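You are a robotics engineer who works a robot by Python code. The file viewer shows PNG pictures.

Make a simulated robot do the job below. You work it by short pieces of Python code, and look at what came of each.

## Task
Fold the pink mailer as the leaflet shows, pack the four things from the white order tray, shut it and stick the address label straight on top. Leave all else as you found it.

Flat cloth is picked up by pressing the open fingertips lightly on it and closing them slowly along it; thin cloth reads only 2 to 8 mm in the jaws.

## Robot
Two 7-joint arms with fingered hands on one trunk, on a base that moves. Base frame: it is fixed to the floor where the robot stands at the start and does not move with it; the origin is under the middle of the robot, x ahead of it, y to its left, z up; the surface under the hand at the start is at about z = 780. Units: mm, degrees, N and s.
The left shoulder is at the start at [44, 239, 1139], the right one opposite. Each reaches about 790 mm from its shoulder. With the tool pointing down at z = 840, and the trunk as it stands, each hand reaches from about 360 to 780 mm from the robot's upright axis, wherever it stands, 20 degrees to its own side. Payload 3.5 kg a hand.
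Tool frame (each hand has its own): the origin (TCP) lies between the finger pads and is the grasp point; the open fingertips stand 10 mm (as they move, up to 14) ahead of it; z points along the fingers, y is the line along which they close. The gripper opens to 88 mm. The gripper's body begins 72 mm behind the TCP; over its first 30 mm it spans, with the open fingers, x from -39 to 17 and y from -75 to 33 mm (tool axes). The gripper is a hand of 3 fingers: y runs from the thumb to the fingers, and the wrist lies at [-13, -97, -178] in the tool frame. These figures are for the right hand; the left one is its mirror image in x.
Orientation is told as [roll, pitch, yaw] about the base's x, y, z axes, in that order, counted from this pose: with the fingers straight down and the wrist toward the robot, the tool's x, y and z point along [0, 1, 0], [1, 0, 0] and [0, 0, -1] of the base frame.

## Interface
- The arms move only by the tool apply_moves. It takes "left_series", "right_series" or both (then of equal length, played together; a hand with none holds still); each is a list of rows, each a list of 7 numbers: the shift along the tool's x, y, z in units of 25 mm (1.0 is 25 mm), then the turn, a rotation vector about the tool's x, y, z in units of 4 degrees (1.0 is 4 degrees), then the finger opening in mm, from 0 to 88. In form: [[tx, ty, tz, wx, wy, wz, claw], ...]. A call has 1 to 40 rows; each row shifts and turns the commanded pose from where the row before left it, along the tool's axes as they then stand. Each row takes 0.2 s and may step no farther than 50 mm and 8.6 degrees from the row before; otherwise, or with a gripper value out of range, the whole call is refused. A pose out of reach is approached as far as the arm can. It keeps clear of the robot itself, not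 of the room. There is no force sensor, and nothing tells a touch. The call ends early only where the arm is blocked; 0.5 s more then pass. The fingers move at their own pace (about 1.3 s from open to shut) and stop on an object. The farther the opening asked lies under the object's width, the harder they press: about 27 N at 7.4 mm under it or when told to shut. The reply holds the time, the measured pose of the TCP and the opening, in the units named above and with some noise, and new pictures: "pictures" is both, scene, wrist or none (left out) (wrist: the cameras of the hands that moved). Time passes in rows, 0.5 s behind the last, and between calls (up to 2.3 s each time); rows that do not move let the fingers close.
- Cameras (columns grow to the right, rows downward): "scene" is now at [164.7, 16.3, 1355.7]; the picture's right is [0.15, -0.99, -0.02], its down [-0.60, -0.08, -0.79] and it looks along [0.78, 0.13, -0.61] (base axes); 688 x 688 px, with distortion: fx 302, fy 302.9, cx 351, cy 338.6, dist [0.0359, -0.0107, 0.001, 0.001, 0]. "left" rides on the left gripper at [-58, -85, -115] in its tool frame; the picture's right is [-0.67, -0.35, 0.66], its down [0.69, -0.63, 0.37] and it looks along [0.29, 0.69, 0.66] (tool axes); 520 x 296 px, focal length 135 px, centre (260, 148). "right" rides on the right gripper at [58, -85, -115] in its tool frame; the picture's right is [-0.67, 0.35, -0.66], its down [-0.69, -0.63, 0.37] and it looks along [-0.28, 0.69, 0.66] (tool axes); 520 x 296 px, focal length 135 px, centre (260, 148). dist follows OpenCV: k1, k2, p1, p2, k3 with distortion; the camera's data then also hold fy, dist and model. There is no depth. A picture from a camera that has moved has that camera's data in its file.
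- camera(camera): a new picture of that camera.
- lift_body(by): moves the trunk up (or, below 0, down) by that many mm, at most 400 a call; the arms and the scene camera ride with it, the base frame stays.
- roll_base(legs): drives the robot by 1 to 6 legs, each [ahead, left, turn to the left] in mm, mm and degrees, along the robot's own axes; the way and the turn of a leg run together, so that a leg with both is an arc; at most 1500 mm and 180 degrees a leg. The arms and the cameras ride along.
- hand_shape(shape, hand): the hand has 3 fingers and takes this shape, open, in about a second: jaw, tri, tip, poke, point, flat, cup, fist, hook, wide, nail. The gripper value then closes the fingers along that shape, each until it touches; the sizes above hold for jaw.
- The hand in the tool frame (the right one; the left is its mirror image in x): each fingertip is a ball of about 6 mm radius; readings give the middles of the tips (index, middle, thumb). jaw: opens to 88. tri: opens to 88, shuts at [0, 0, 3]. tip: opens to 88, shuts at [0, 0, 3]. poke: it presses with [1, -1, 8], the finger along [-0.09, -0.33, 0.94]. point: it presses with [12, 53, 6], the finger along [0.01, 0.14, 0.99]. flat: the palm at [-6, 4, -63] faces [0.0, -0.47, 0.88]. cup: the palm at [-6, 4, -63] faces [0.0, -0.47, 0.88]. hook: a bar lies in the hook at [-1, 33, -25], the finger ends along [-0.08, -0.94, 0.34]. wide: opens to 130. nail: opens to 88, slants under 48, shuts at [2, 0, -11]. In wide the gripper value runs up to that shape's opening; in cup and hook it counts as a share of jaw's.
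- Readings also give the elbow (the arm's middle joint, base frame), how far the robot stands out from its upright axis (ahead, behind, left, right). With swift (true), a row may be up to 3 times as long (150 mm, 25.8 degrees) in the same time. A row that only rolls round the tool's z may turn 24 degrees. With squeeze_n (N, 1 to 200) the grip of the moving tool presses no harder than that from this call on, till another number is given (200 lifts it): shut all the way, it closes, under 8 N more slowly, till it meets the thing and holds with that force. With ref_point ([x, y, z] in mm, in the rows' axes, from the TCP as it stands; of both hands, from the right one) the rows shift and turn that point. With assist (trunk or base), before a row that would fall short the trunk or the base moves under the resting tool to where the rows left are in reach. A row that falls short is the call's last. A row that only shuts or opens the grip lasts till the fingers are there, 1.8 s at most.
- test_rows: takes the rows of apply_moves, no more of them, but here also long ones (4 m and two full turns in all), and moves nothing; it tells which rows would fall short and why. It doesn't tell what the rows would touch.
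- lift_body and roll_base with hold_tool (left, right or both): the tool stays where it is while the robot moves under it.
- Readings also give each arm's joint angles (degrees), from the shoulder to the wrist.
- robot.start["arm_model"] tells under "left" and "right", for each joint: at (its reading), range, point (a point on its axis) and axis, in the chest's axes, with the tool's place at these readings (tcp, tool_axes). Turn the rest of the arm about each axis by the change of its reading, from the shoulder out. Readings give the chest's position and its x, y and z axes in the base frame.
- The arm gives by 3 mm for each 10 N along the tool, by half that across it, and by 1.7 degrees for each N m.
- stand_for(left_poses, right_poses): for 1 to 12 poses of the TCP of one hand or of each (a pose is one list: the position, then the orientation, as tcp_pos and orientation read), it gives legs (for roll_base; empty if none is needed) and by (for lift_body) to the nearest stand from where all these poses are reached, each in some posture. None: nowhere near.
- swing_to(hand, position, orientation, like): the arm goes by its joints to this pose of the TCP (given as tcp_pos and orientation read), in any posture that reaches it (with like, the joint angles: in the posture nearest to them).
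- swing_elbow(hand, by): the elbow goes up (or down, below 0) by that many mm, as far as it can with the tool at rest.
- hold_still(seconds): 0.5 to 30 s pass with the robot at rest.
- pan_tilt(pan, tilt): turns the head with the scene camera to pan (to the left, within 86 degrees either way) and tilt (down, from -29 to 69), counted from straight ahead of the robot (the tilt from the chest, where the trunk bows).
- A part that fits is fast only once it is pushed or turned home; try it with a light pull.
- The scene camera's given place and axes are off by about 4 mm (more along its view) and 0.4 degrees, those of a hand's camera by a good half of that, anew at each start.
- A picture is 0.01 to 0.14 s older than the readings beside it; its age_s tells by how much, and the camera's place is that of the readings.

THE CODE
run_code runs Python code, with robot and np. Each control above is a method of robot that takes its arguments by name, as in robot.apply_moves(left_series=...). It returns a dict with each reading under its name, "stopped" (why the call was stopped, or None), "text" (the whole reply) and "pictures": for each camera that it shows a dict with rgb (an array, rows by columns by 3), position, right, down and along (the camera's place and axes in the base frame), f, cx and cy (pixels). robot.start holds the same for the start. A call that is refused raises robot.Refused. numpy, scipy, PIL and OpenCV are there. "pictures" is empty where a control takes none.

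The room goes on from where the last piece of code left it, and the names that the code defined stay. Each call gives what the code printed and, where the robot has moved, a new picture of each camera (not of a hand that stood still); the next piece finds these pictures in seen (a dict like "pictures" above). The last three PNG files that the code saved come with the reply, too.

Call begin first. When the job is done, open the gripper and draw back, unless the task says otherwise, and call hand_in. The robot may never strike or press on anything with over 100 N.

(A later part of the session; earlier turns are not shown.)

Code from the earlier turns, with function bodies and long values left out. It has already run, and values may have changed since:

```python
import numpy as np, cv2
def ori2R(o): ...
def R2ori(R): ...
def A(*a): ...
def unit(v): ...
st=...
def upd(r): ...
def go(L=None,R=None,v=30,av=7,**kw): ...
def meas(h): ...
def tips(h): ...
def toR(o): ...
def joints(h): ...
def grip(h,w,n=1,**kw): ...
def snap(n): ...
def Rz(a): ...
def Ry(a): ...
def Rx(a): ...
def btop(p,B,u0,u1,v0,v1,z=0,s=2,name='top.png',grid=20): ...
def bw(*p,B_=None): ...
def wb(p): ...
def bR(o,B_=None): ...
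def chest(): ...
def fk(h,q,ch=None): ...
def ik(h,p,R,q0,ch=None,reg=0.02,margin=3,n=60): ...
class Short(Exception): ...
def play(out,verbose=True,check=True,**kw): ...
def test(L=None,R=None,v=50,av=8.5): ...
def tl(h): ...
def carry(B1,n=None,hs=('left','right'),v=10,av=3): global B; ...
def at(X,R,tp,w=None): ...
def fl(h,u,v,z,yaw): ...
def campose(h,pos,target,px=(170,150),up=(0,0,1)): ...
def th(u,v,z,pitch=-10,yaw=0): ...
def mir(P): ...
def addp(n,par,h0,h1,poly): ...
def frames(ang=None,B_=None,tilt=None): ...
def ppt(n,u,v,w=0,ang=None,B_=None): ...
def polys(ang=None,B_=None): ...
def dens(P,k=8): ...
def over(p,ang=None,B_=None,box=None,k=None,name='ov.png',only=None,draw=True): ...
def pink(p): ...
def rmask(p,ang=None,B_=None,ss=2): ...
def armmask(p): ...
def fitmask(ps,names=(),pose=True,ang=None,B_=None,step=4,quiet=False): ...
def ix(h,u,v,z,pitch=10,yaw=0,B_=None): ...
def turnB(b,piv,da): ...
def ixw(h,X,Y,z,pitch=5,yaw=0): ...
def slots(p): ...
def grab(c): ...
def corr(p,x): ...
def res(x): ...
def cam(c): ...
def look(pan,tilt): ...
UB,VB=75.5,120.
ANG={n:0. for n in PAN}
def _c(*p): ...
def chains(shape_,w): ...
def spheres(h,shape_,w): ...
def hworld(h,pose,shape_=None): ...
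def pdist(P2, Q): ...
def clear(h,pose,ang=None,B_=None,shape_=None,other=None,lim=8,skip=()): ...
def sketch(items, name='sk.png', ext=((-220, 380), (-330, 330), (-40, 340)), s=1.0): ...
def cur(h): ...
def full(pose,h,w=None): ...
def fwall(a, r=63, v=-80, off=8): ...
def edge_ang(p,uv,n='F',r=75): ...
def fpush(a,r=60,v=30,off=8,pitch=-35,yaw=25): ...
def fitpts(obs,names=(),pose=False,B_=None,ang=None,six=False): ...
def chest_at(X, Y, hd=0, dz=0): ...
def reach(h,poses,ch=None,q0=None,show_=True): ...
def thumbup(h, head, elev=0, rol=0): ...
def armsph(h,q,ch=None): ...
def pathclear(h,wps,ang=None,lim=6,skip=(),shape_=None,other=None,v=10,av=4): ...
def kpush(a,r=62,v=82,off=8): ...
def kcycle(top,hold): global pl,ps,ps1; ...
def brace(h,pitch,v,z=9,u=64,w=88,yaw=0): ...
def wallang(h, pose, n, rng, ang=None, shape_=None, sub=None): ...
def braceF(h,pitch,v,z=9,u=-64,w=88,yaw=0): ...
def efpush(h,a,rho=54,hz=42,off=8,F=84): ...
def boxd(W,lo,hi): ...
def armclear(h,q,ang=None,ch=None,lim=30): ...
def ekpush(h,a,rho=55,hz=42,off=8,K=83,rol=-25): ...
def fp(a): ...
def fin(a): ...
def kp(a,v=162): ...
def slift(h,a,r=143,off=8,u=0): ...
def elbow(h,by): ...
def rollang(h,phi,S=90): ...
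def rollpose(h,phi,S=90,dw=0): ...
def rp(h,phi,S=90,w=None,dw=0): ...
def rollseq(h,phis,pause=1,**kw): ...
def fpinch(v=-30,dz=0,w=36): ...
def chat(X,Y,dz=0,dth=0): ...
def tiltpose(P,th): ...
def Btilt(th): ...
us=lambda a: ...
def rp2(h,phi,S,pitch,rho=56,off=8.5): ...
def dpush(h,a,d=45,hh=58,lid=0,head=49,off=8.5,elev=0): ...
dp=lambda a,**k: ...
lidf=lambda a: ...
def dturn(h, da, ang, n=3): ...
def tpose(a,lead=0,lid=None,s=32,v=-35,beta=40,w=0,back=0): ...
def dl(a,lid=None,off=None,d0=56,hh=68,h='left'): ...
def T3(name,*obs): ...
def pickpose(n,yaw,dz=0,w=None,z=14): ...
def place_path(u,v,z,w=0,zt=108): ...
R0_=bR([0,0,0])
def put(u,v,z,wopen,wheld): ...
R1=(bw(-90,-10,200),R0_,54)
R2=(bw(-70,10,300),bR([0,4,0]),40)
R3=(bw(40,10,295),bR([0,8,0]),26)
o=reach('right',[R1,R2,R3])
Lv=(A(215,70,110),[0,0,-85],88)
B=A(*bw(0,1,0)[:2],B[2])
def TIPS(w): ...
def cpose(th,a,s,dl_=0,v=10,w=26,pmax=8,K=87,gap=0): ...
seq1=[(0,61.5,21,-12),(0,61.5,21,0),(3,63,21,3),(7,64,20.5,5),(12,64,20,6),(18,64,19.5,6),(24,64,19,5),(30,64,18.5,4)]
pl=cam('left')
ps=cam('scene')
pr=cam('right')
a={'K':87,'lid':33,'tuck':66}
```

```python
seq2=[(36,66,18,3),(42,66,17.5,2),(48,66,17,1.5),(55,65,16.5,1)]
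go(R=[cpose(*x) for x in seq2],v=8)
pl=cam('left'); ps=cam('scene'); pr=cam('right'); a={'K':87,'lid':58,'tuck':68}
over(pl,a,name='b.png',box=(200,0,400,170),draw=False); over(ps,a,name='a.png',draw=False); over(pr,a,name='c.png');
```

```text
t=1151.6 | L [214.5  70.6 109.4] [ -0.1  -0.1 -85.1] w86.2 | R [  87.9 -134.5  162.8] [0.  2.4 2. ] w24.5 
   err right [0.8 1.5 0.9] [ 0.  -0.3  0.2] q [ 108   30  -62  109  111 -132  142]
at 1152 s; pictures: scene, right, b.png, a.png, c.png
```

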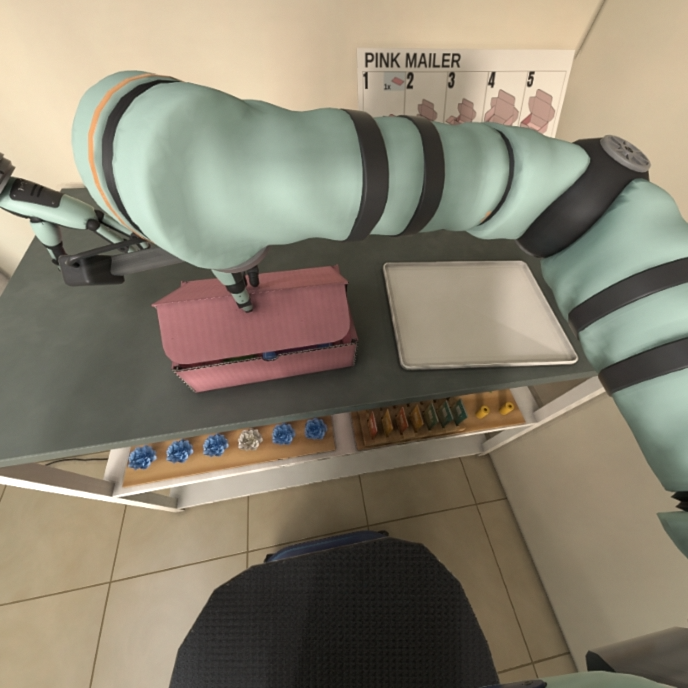

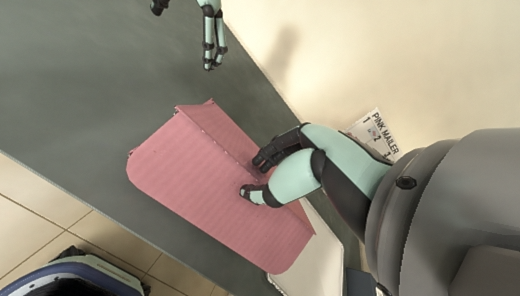

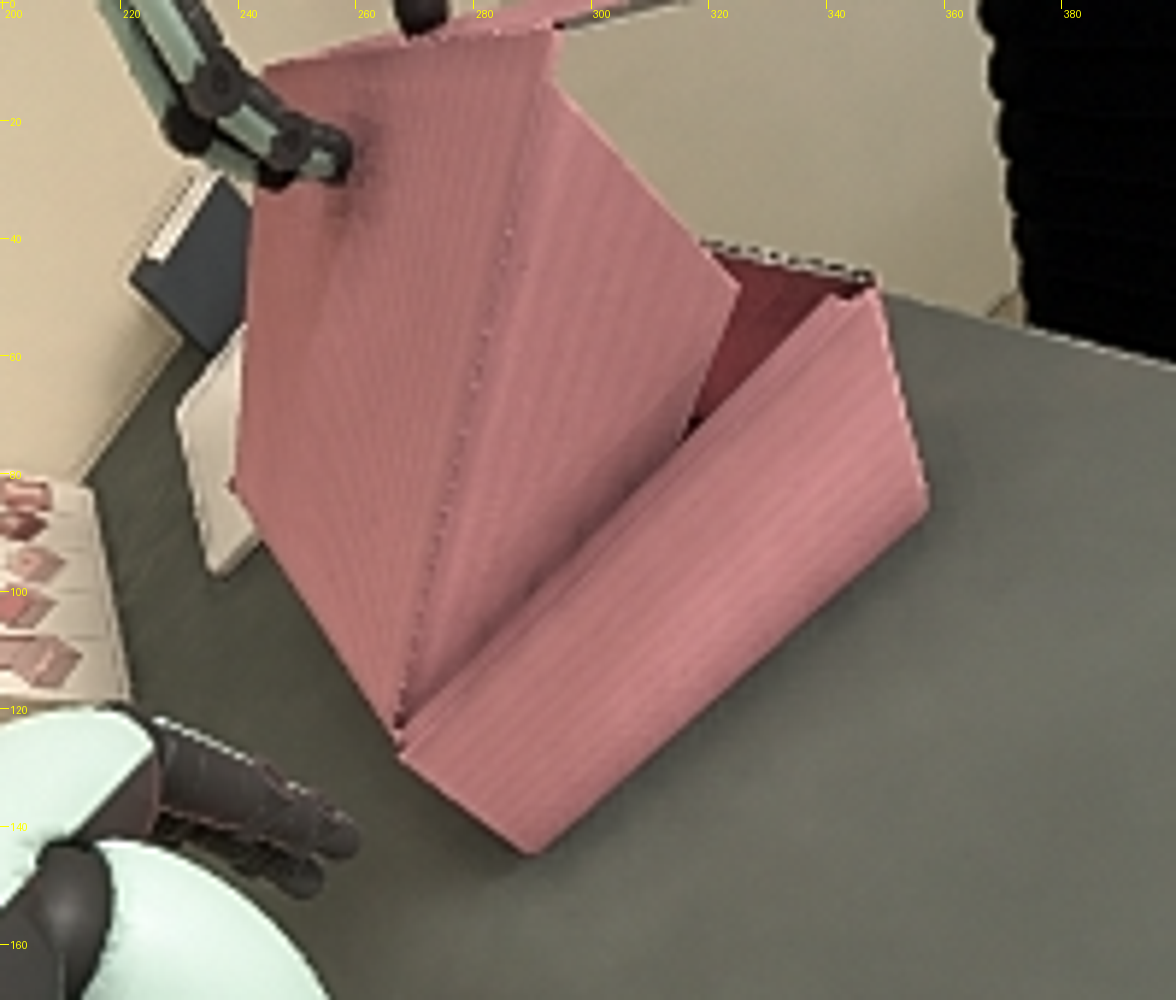

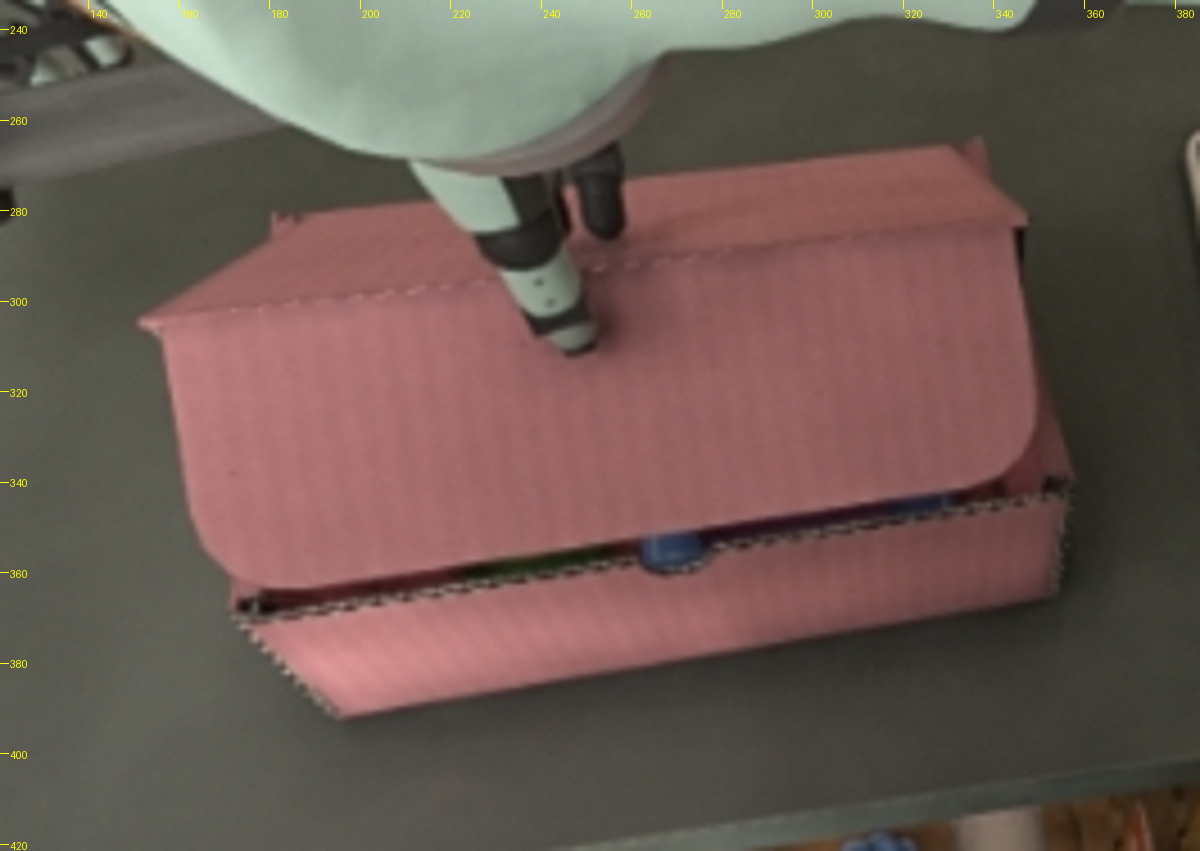

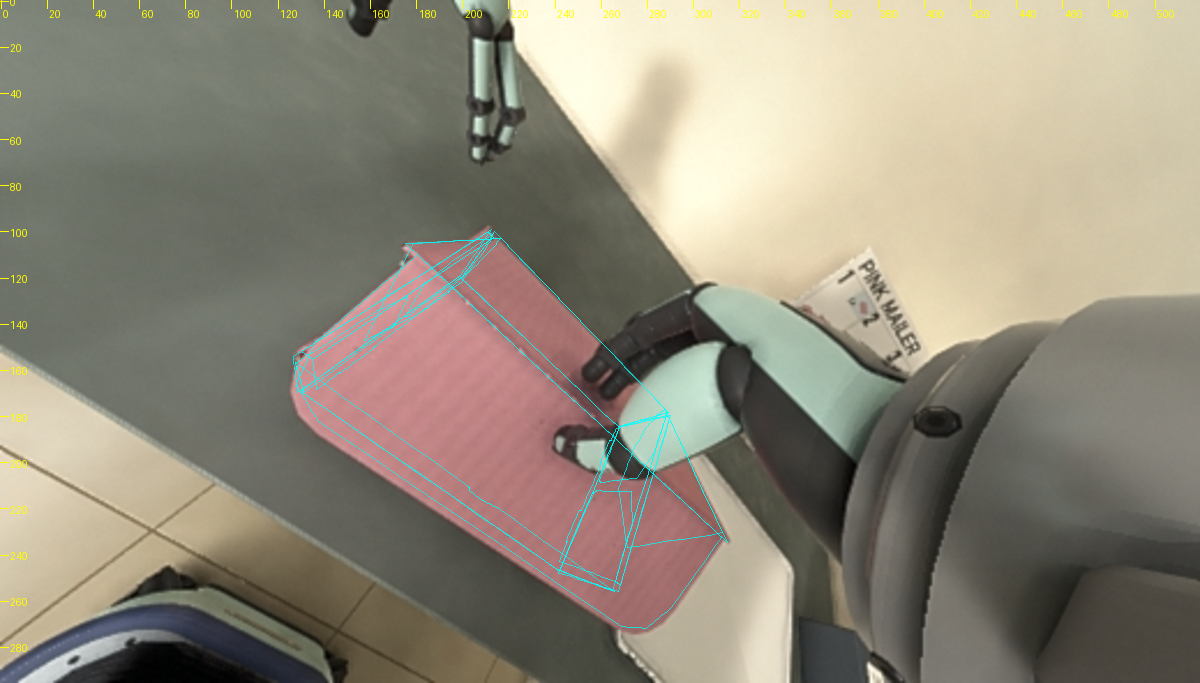

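```python
seq3=[(61,64,16,0),(67,64,16,0),(72,64,16,0)]
go(R=[cpose(*x) for x in seq3],v=8)
upd(robot.hold_still(seconds=2))
pl=cam('left'); over(pl,{'K':87,'lid':75,'tuck':64},name='c.png',box=(200,0,400,170))
back=[(62,62,16,0),(52,62,17,-1),(44,62,18,-3),(38,62,18,-8),(36,62,18,-25)]
go(R=[cpose(*x) for x in back],v=12)
upd(robot.hold_still(seconds=1))
pl=cam('left'); ps=cam('scene'); pr=cam('right'); a={'K':87,'lid':47,'tuck':63}
over(pl,a,name='b.png',box=(200,0,400,170)); over(ps,a,name='a.png');
```

```text
t=1153.2 | L [214.5  70.6 109.5] [ -0.1  -0.1 -85.1] w86.2 | R [  67.3 -135.8  124.7] [ -0.1 -13.1   2. ] w24.6 
   err right [0.5 0.8 0.9] [-0.1 -0.1  0.2] q [ 109   29  -74  122   99 -137  160]
t=1157.9 | L [214.5  70.7 109.4] [ -0.1  -0.1 -85.1] w86.2 | R [ 104.5 -133.7  222.3] [-0.1  7.8  1.6] w24.5 
   err right [0.7 1.7 1.1] [-0.1 -0.2 -0.2] q [ 115   31  -58   98  122 -133  134]
at 1159 s; pictures: scene, right, c.png, b.png, a.png
```

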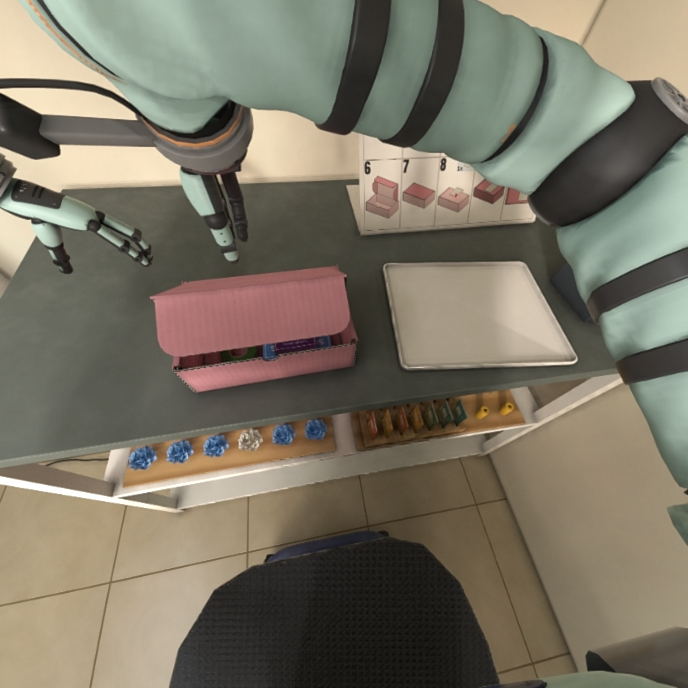

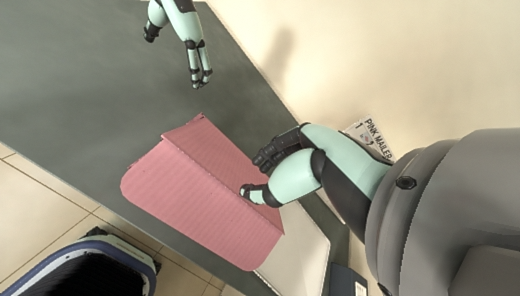

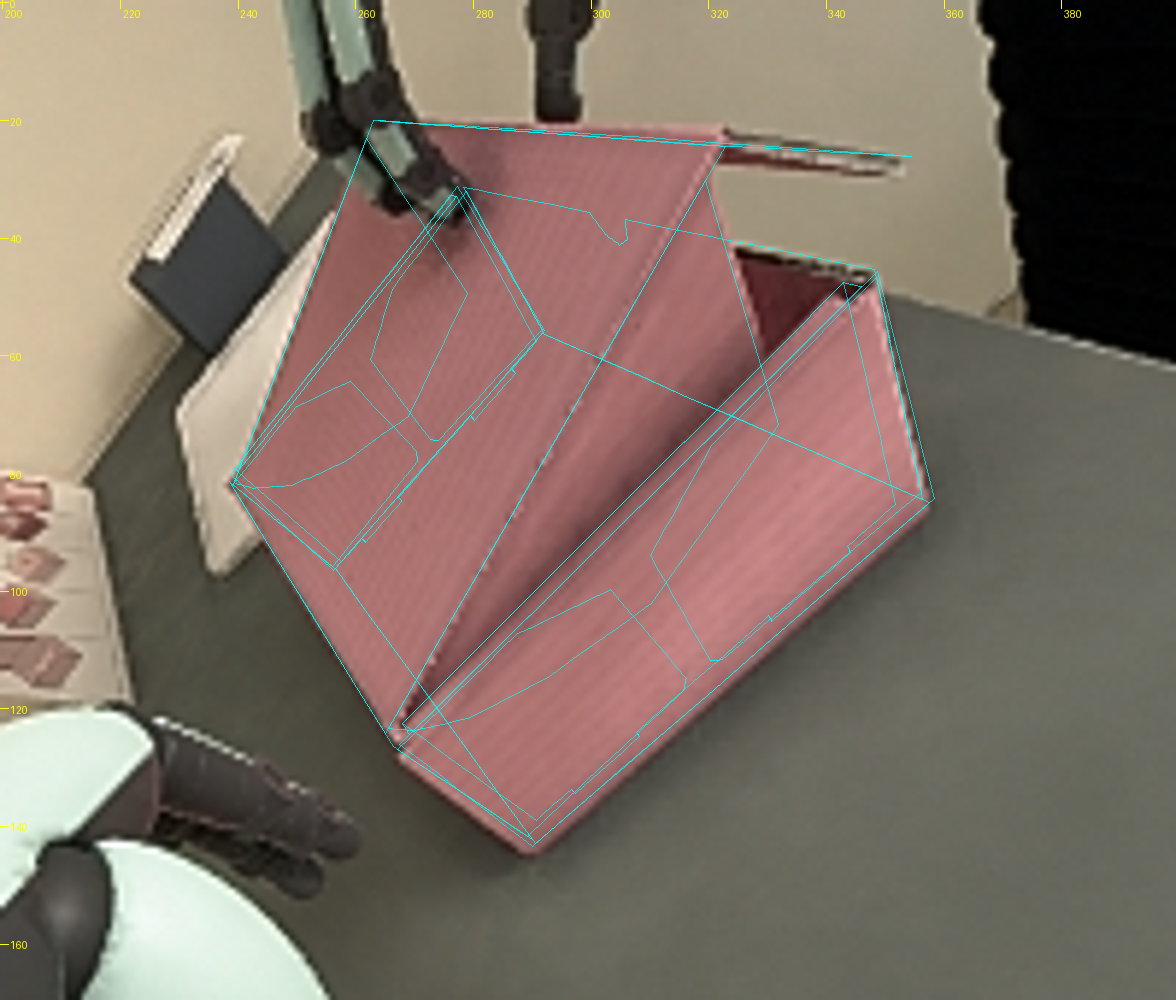

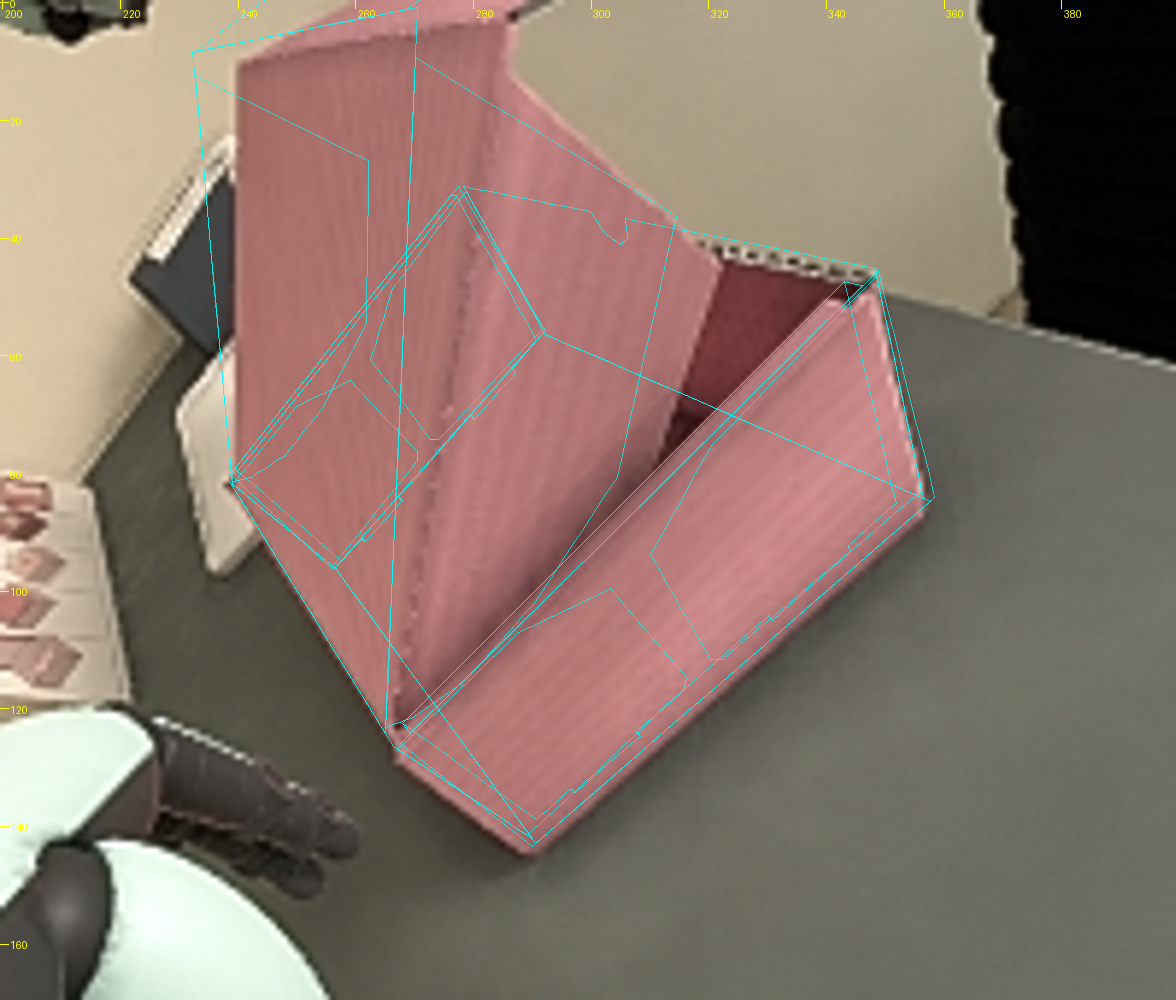

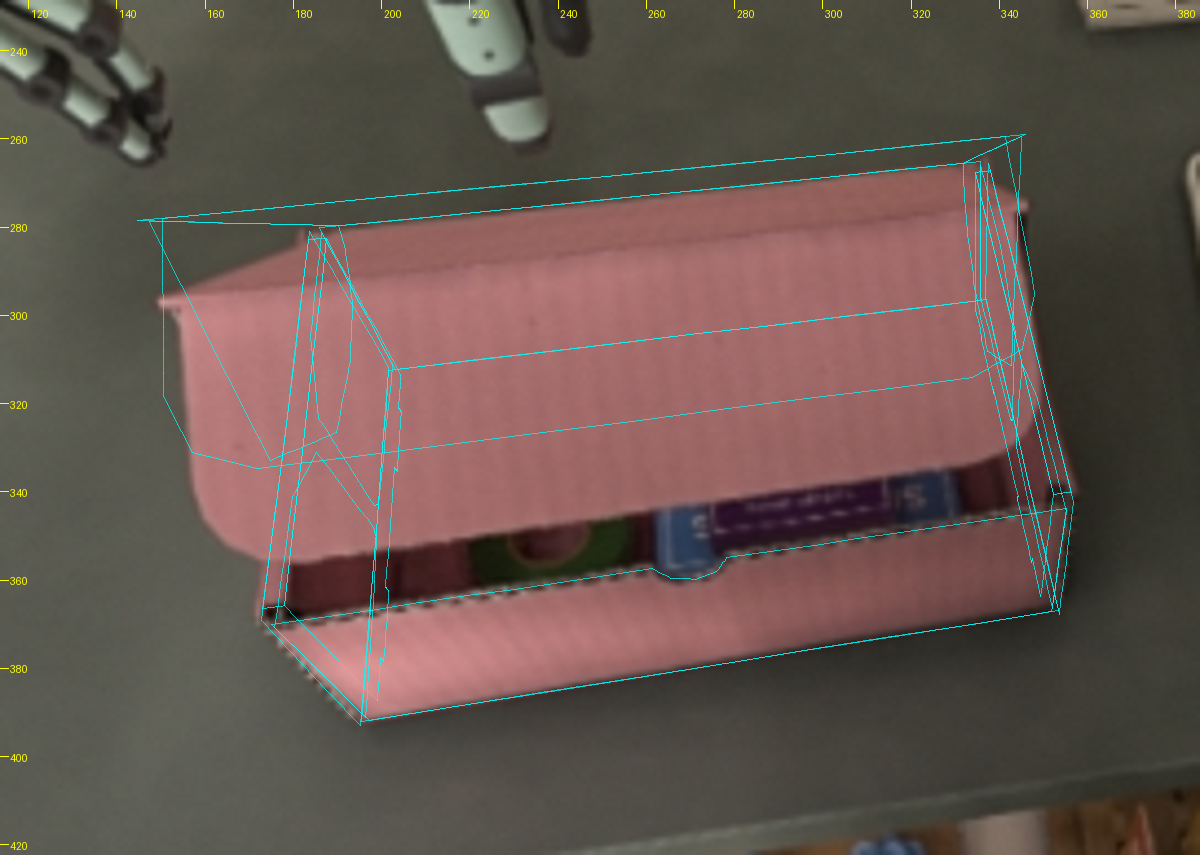

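```python
obs=[(ps,(149.5,297),'lid',(298,110.5,-2)),(ps,(346.5,274.5),'lid',(298,-110.5,-2)),(ps,(177,355.5),'tuck',(369,85,-1)),(ps,(331,333.5),'tuck',(369,-85,-1)),(ps,(195.5,392),'base',(-UB,VB)),(ps,(353.5,367),'base',(-UB,-VB)),(pl,(287,3),'lid',(298,110.5,-1)),(pl,(240,10.5),'lid',(298,-110.5,-1)),(pl,(290,145),'base',(UB+2,VB+2,-2)),(pl,(357,87),'base',(-UB,VB+2,-2)),(pl,(267,128),'K',(150.5,117.5,-2)),(ps,(174,370),'F',(-150.5,117.5)),(ps,(356,344),'F',(-150.5,-117.5))]
a2,B2=fitpts(obs,('K','lid','tuck','F'),pose=True,ang={'K':87,'lid':54,'tuck':64})
B=B2.copy(); ANG.update({k:a2[k] for k in ('K','lid','tuck','F')})
Lstop=(bw(93,50,58),bR([0,0,-87.7]),88)
print(clear('left',Lstop,lim=15))
La=(Lstop[0]+bw(14,0,0)-bw(0,0,0),Lstop[1],88); Lb=(La[0]+bw(10,100,20)-bw(0,0,0),La[1],88)
print(pathclear('left',[Lb,La],lim=15)); o=reach('left',[Lb,La,Lstop]); print([armclear('left',q) for q,e in o])
W2=45; YAW=20
def c2(th,a,s,pitch,off=8.5,v=28):
    ang={'K':88,'lid':th+2,'tuck':a}
    return at(ppt('tuck',298+s,v,-off,ang),bR([0,pitch,YAW]),TIPS(W2)[0],W2),ang
TH0=ANG['K']+ANG['lid']-90; A0=ANG['tuck']; print(TH0,A0)
seqA=[(TH0,A0,49,-36,20),(TH0,A0,49,-36,8.5),(TH0,75,48,-38,7.5),(52,85,47,-41,7),(53,95,46,-44,6.5),(55,104,45,-47,6),(58,108,44.5,-49,6),(62,108,44,-50,6),(66,107,44,-50,6),(68,106,44,-50,6)]
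for x in seqA:
    P,an=c2(*x); R_,t_=frames(an)['lid']; f=(P[0]+P[1]@TIPS(W2)[1]-t_)@R_
    print(np.round(x),wb(P[0]),'finger on lid',f,'tip',wb(ppt('tuck',369,0,-2.5,an)),clear('right',P,an,other=(Lstop,'jaw'),lim=6))
o=reach('right',[c2(*x)[0] for x in (seqA[0],seqA[5],seqA[-1])]); print([armclear('right',q) for q,e in o])
```

```text
fit B [ 128.5 -143.6    1.9] {'K': 87.5, 'lid': 54.3, 'tuck': 57.7, 'F': 86.8} res [-1.1 -2.  -0.1 -0.5 -0.2  0.9  4.4  0.7 -0.8 -0.6 -0.9 -0.8  0.4  0.8  1.  -0.7  0.5  0.3  1.5 -0.2 -1.5 -0.2  0.3  0.4 -1.4 -0.1]
{'K': ('i2', 3), 'lid': ('i2', 3), 'dL': ('t2', 15)}
{}
   l [  71   34   -4   67  120 -132  -11] e0 elbow [-11. 145. 134.] wrist [248.  75. 212.]
   l [  71   23   -8   71  108 -124   -8] e0 elbow [ -6.  91. 113.] wrist [242. -26. 192.]
   l [  69   24   -9   76  109 -125   -5] e0 elbow [-13.  98. 104.] wrist [228. -26. 192.]
[{}, {}, {}]
51.81561221898113 57.652960870932304
[ 52.  58.  49. -36.  20.] [-70.3  35.4 189.8] finger on lid [326.6  42.1 -23. ] tip [-105.6   -0.   146.8] {}
[ 52.  58.  49. -36.   8.] [-66.4  35.4 178.9] finger on lid [316.9  42.1 -16.8] tip [-105.6   -0.   146.8] {'tuck': ('t3', 1)}
[ 52.  75.  48. -38.   8.] [-61.   35.2 165.2] finger on lid [305.   41.7  -9.8] tip [-96.2   0.  127.6] {'lid': ('m3', 4), 'tuck': ('t3', -1)}
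[ 52  85  47 -41   7] [-56.5  34.8 159.1] finger on lid [299.1  41.   -8.7] tip [-88.4   0.  117.5] {'lid': ('i3', 0), 'tuck': ('t3', -1)}
[ 53.  95.  46. -44.   6.] [-51.9  34.4 152.1] finger on lid [292.4  40.4  -9. ] tip [-79.4   0.  106.8] {'lid': ('i3', 0), 'tuck': ('t3', -2)}
[ 55 104  45 -47   6] [-47.8  34.  144.6] finger on lid [285.8  39.6 -10.6] tip [-70.5  -0.   96.2] {'lid': ('i3', 1), 'tuck': ('t3', -2)}
[ 58. 108.  44. -49.   6.] [-47.7  33.8 136.9] finger on lid [281.8  39.1 -11.5] tip [-66.6   0.   86.8] {'lid': ('i3', 2), 'tuck': ('t3', -2)}
[ 62 108  44 -50   6] [-50.2  33.6 127.7] finger on lid [279.   38.9 -11.5] tip [-66.9  -0.   76.7] {'lid': ('i3', 2), 'tuck': ('t3', -2)}
[ 66 107  44 -50   6] [-52.5  33.6 117.8] finger on lid [275.9  38.9 -10.4] tip [-67.8   0.   66.8] {'lid': ('i3', 1), 'tuck': ('t3', -2)}
[ 68 106  44 -50   6] [-53.8  33.6 112.9] finger on lid [274.8  38.9  -9.8] tip [-68.5   0.   61.9] {'lid': ('i3', 1), 'tuck': ('t3', -2)}
   r [ 100   29  -67  134   65 -132  136] e0 elbow [  33. -439.  242.] wrist [ -59. -171.  261.]
   r [  95   30  -81  132   37 -124  136] e0 elbow [  28. -454.  211.] wrist [ -47. -176.  189.]
   r [  91   28  -88  130   28 -125  139] e0 elbow [  23. -452.  188.] wrist [ -55. -177.  150.]
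[{}, {}, {}]
at 1159 s; pictures: none, as the robot has not moved
```

```python
Lstop=(bw(91,50,58),bR([0,0,-87.7]),88)
go(L=[Lb,La],v=20,verbose=False); go(L=[Lstop],v=5)
print(wb(tips('left')))
P0=c2(*seqA[0])[0]; Pu=(P0[0]+A(-10,0,35),P0[1],W2)
print(pathclear('right',[Pu,P0],lim=12))
go(R=[Pu,P0],v=20,av=6)
pl=cam('left'); ps=cam('scene'); pr=cam('right')
over(pl,name='b.png'); over(pr,name='c.png');
```

```text
t=1162.7 | L [219.  -89.9  58.1] [  0.3   0.  -85.7] w86.2 | R [ 105.3 -135.1  220.9] [0.  7.8 1.6] w24.5 
   err left [1.2 0.8 0.1] [ 0.  -0.3  0.1] q [  69   25  -10   78  110 -124   -4]
[[ 89.4   1.7  55.7]
 [102.8   1.3  55.6]
 [ 90.4  99.8  57.7]]
{}
t=1166.0 | L [218.6 -90.   57.9] [  0.2  -0.1 -85.7] w86.2 | R [  58.7 -109.6  189.8] [ -0.2 -35.9  21.8] w43.0 
   err right [1.7 0.9 0. ] [-0.2  0.  -0.2] q [ 101   29  -67  134   67 -134  137]
at 1166 s; pictures: scene, right, left, b.png, c.png
```

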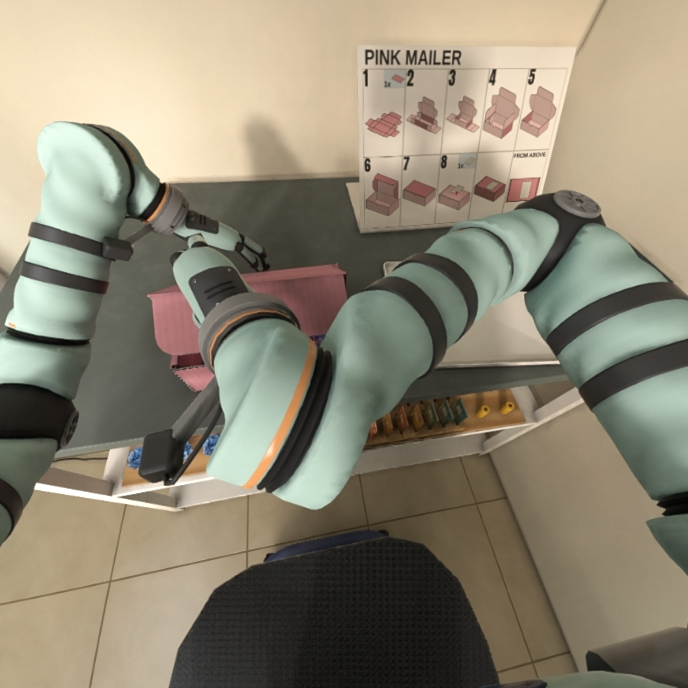

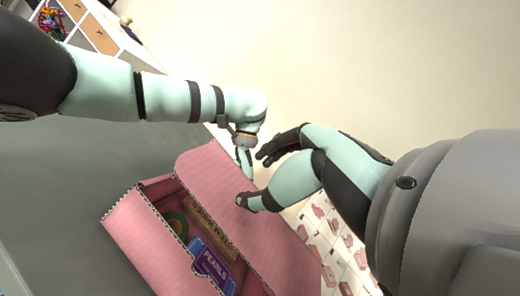

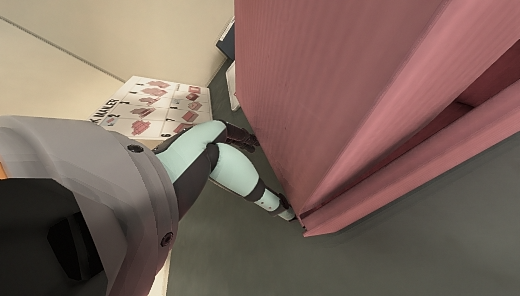

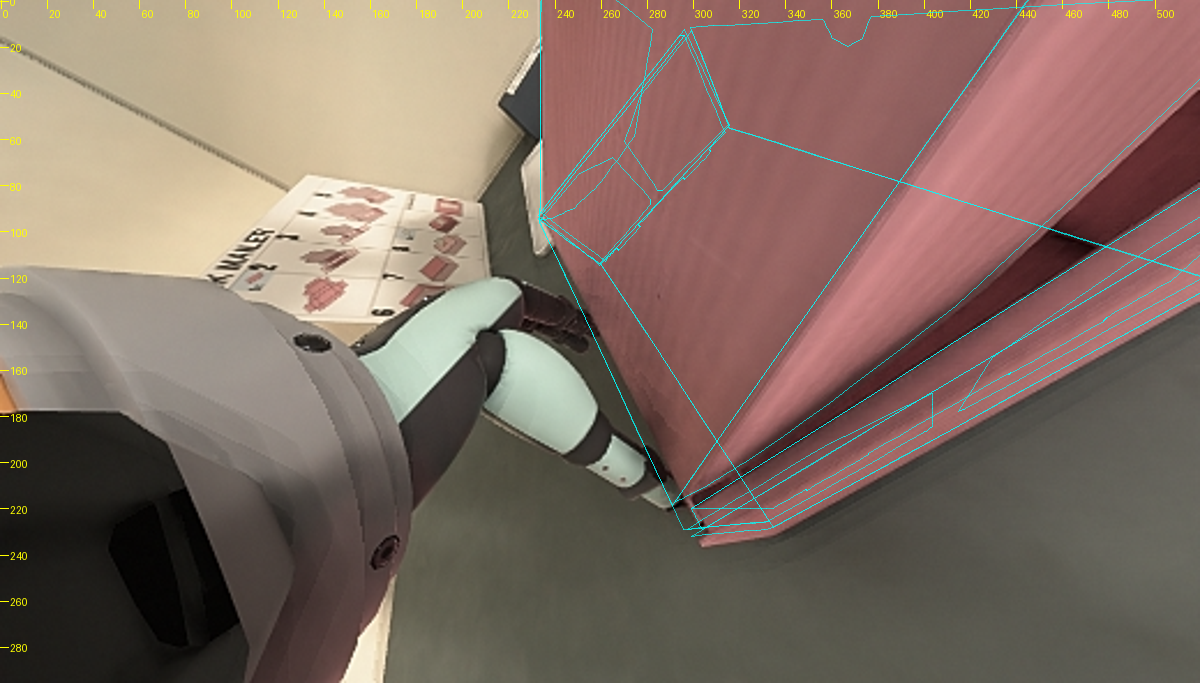

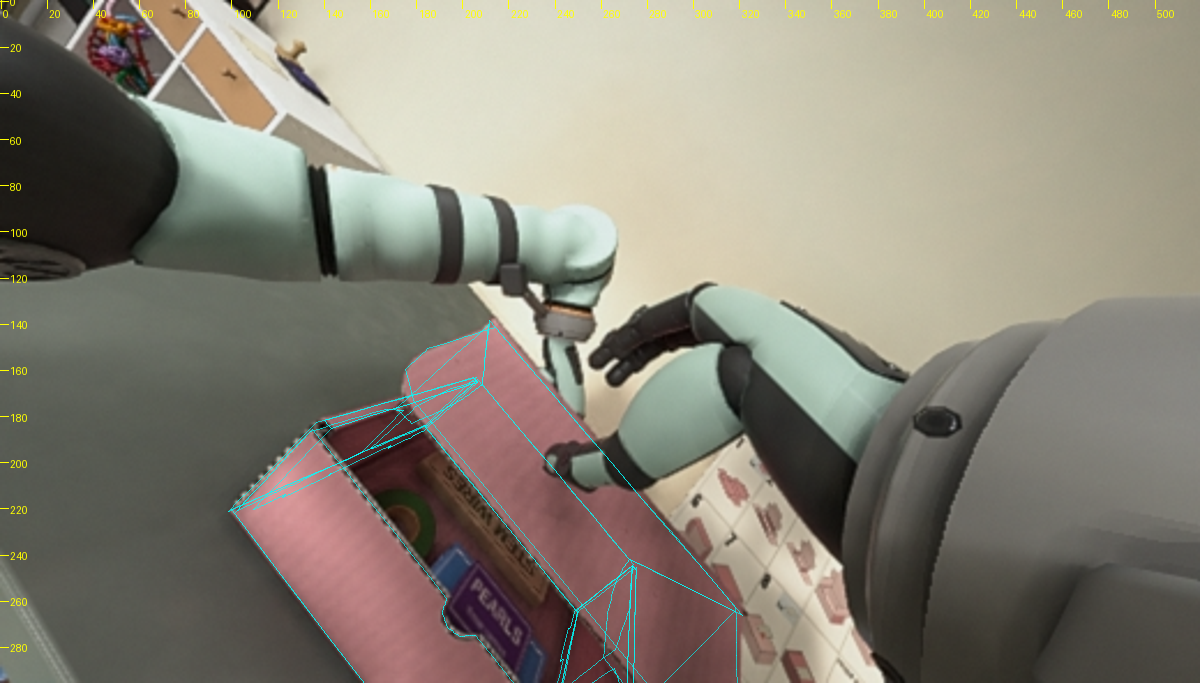

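```python
go(L=[(bw(87.5,50,58),bR([0,0,-87.7]),88)],v=4,verbose=False)
seqB=[(TH0,60,49,-37,8.5),(TH0,75,48,-40,7.5),(52,85,47,-43,7),(53,95,46,-46,6.5),(55,105,45,-49,6),(58,110,44.5,-51,6),(62,110,44,-52,6),(66,109,44,-52,6)]
go(R=[c2(*x)[0] for x in seqB],v=12,av=5)
pr=cam('right'); an=c2(*seqB[-1])[1]
over(pr,an,name='c.png',box=(60,100,340,296)); over(pr,an,name='b.png',box=(60,100,340,296),draw=False);
```

```text
t=1169.0 | L [215.6 -90.4  57. ] [ -0.    0.1 -85.5] w80.1 | R [  75.1 -110.   117.7] [ -0.2 -52.   22. ] w44.2 
   err right [-0.5  1.9 -0.3] [-0.1 -0.  -0.1] q [  92   28  -88  131   27 -127  140]
at 1170 s; pictures: scene, right, left, c.png, b.png
```

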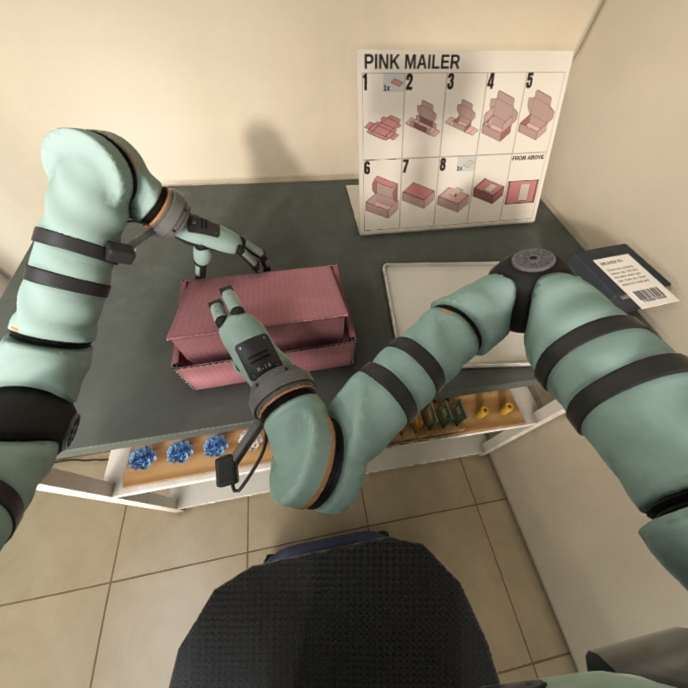

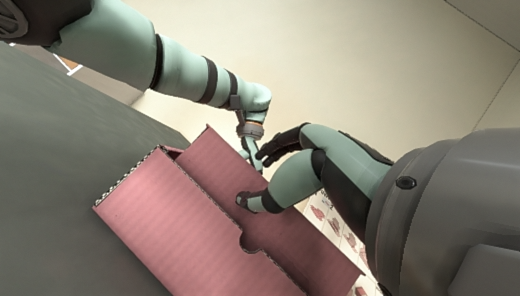

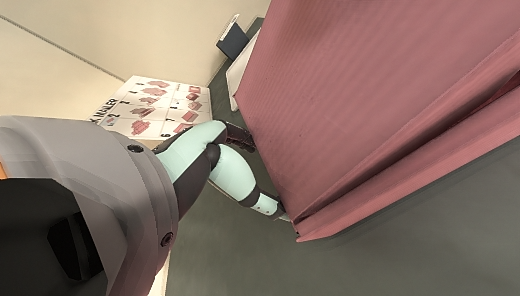

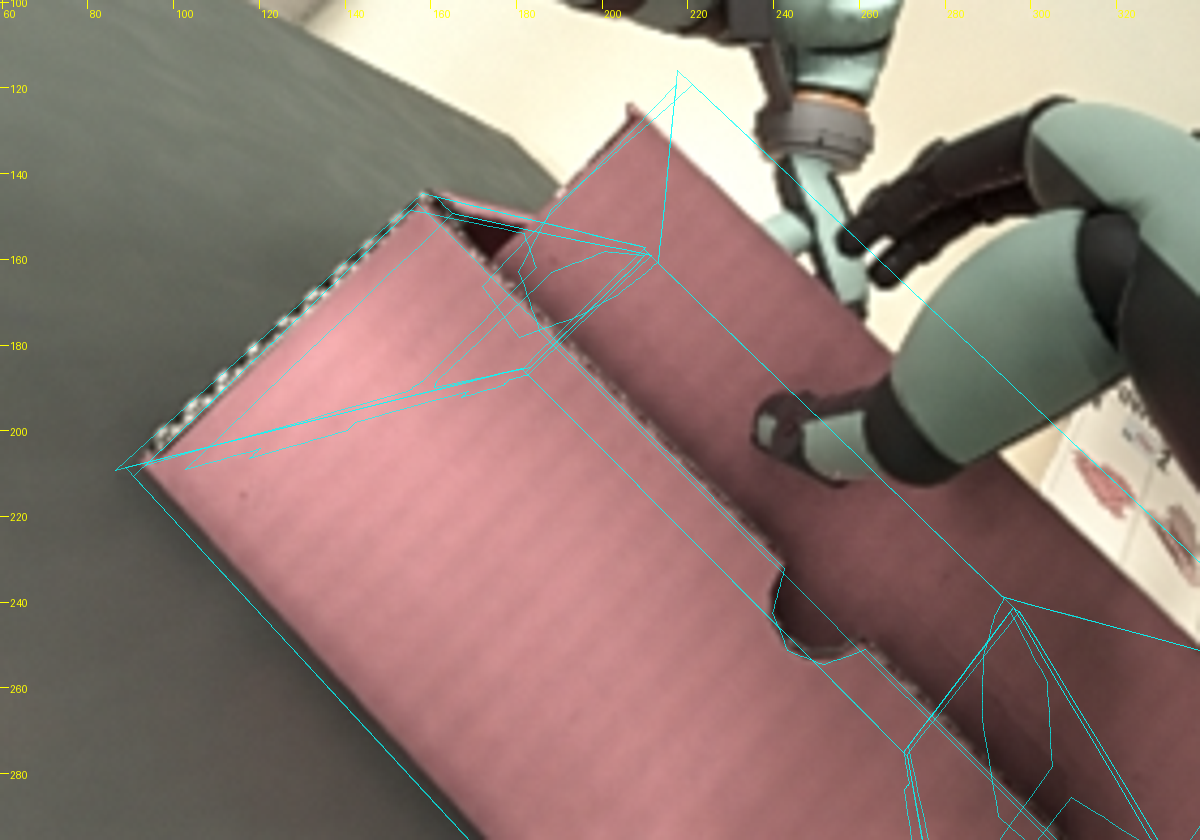

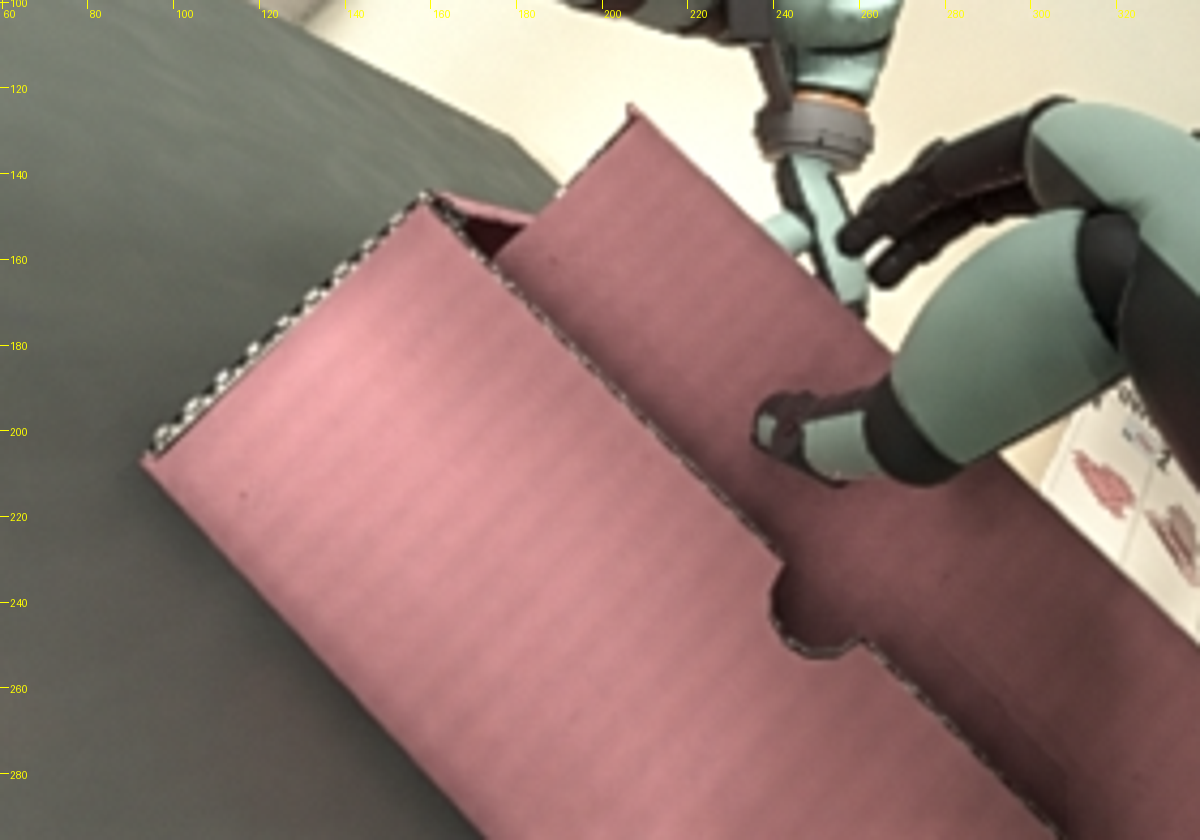

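```python
import inspect
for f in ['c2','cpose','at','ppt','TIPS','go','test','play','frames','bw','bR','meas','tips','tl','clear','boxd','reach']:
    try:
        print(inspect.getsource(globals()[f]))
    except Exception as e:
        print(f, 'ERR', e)
print(B, ANG, W2, YAW)
print(cur('R') if False else '')
```

```text
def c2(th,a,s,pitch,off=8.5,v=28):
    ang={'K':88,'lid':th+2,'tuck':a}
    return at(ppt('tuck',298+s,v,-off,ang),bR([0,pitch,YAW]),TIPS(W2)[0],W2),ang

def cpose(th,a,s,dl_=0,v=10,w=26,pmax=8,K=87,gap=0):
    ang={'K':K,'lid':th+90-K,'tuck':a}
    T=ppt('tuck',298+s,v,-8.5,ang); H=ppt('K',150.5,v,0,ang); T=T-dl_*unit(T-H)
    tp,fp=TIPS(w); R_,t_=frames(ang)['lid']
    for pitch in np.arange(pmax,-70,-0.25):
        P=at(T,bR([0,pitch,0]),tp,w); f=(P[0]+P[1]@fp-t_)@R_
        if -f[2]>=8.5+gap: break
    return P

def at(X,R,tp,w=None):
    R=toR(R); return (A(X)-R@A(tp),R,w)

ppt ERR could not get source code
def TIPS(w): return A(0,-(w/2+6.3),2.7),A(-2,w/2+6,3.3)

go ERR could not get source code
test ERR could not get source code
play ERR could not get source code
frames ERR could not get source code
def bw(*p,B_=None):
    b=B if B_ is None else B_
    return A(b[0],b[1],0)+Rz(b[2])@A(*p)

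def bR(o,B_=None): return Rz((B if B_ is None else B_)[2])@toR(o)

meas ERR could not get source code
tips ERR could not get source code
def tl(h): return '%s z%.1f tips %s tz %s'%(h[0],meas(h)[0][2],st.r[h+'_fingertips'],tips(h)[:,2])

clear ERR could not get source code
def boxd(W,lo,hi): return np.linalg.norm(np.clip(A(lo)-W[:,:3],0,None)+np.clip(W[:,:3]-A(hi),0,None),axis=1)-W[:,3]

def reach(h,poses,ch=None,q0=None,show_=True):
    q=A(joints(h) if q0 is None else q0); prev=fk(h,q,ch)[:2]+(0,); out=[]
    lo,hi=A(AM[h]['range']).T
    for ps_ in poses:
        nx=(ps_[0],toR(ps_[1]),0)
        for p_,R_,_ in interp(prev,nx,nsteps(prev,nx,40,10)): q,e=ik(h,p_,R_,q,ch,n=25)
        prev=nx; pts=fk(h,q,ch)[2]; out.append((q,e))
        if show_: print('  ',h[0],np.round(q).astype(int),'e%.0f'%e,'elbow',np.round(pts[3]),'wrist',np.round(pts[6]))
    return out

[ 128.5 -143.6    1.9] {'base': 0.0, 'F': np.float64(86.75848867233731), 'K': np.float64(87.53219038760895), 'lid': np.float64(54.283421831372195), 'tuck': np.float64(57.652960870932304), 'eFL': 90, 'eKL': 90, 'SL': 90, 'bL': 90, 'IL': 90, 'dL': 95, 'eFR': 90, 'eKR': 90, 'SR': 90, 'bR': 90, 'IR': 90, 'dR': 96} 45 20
at 1170 s; pictures: none, as the robot has not moved
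```

```python
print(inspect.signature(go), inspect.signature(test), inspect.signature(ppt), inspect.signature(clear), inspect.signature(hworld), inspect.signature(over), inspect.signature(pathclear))
hR=[k for k in st.w.keys()]; print(hR, st.w)
p0,R0=meas('right')[:2]
print(meas('right'), joints('right'))
tp,fp=TIPS(W2)
print('thumb',wb(p0+toR(R0)@tp),'finger',wb(p0+toR(R0)@fp))
def c3(th,pitch,ul=275,v=39,yaw=None,w=None,off=8.5):
    w=W2 if w is None else w
    ang={'K':88,'lid':th+2}
    return at(ppt('lid',ul,v,-off,ang),bR([0,pitch,YAW if yaw is None else yaw]),TIPS(w)[1],w)
for th,pi in [(70,-52),(72,-48),(74,-40),(76,-33),(78,-28),(82,-20),(86,-14),(90,-10)]:
    P=c3(th,pi)
    print(th,pi,'thumb',np.round(wb(P[0]+P[1]@tp)),'finger',np.round(wb(P[0]+P[1]@fp)),'lid edge',np.round(wb(ppt('lid',298,30,0,{'K':88,'lid':th+2}))))
reach('right',[c3(th,pi) for th,pi in [(70,-52),(72,-48),(74,-40),(76,-33),(78,-28),(82,-20),(86,-14),(90,-10)]]);
```

```text
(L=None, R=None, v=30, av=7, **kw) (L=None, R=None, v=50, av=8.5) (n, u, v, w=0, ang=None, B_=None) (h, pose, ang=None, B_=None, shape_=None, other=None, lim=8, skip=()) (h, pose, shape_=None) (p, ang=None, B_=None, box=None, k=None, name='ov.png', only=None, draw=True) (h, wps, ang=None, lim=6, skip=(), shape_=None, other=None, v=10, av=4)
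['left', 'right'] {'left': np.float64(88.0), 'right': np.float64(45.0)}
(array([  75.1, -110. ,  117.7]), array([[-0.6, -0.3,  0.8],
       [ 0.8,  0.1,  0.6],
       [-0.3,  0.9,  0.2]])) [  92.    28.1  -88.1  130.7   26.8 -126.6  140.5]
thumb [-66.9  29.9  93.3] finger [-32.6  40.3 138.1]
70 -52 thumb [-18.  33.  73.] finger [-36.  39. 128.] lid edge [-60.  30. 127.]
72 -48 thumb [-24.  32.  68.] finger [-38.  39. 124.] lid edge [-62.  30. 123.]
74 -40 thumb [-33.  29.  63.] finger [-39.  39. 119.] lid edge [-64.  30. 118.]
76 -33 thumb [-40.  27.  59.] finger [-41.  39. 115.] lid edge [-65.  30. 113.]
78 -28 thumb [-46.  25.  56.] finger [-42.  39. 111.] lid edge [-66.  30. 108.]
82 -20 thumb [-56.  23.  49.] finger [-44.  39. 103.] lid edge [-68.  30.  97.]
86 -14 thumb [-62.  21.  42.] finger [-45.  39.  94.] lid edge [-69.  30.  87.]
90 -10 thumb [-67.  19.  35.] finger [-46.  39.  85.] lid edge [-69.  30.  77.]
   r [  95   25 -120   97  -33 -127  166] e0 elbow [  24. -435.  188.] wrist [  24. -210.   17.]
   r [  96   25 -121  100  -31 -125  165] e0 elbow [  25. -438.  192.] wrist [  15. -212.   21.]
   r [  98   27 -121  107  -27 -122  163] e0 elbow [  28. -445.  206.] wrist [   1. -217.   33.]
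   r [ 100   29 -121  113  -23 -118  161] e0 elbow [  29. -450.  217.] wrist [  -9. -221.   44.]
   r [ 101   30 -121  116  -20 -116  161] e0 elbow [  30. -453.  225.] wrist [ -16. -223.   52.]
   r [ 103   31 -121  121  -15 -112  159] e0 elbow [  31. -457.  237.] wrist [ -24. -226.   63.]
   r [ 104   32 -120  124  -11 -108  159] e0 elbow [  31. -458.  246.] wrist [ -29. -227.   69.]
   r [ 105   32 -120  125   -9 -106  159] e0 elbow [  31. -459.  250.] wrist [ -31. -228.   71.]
at 1170 s; pictures: none, as the robot has not moved
```

```python
with np.printoptions(precision=3,suppress=True):
    m=meas('right'); print('meas',m)
    print('toR',toR(m[1]))
    print('bR',bR([0,-52,20]))
    print('ori2R',ori2R([0,-52,20]))
    print('c2',c2(66,109,44,-52,6)[0])
    print('c3',c3(70,-52))
    print('tips',tips('right'), wb(tips('right')[0]),wb(tips('right')[2]))
    print('reading',{k:st.r[k] for k in st.r if k.startswith('right')})
    print(tp,fp)
```

```text
meas (array([  75.099, -110.049,  117.7  ]), array([[-0.555, -0.336,  0.761],
       [ 0.777,  0.116,  0.618],
       [-0.296,  0.935,  0.197]]))
toR [[-0.555 -0.336  0.761]
 [ 0.777  0.116  0.618]
 [-0.296  0.935  0.197]]
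bR [[-0.556 -0.336  0.76 ]
 [ 0.777  0.113  0.619]
 [-0.294  0.935  0.198]]
ori2R [[-0.531 -0.332  0.78 ]
 [ 0.795  0.124  0.594]
 [-0.294  0.935  0.198]]
c2 (array([  49.436, -116.201,  120.036]), array([[-0.556, -0.336,  0.76 ],
       [ 0.777,  0.113,  0.619],
       [-0.294,  0.935,  0.198]]), 45)
c3 (array([  97.205, -109.518,   99.631]), array([[-0.556, -0.336,  0.76 ],
       [ 0.777,  0.113,  0.619],
       [-0.294,  0.935,  0.198]]), 45)
tips [[  66.589 -100.146  143.8  ]
 [  73.547 -110.837  147.946]
 [  86.901 -111.288   91.286]] [-60.438  45.458 143.8  ] [-40.501  33.659  91.286]
reading {'right_tcp_pos': [472.9, 409.7, 897.7], 'right_orientation': [-0.2, -52.0, 32.1], 'right_width': 44.2, 'right_shape': 'jaw', 'right_fingertips': [[4.7, 28.4, 4.8], [-8.7, 28.7, 4.3], [0.3, -28.8, 3.0]], 'right_joint angles': [92.0, 28.1, -88.1, 130.7, 26.8, -126.6, 140.5], 'right_elbow': [478.7, 68.0, 971.2], "right joints allow a turn about the tool's z of": [70.0, -190.0]}
[  0.  -28.8   2.7] [-2.  28.5  3.3]
at 1170 s; pictures: none, as the robot has not moved
```

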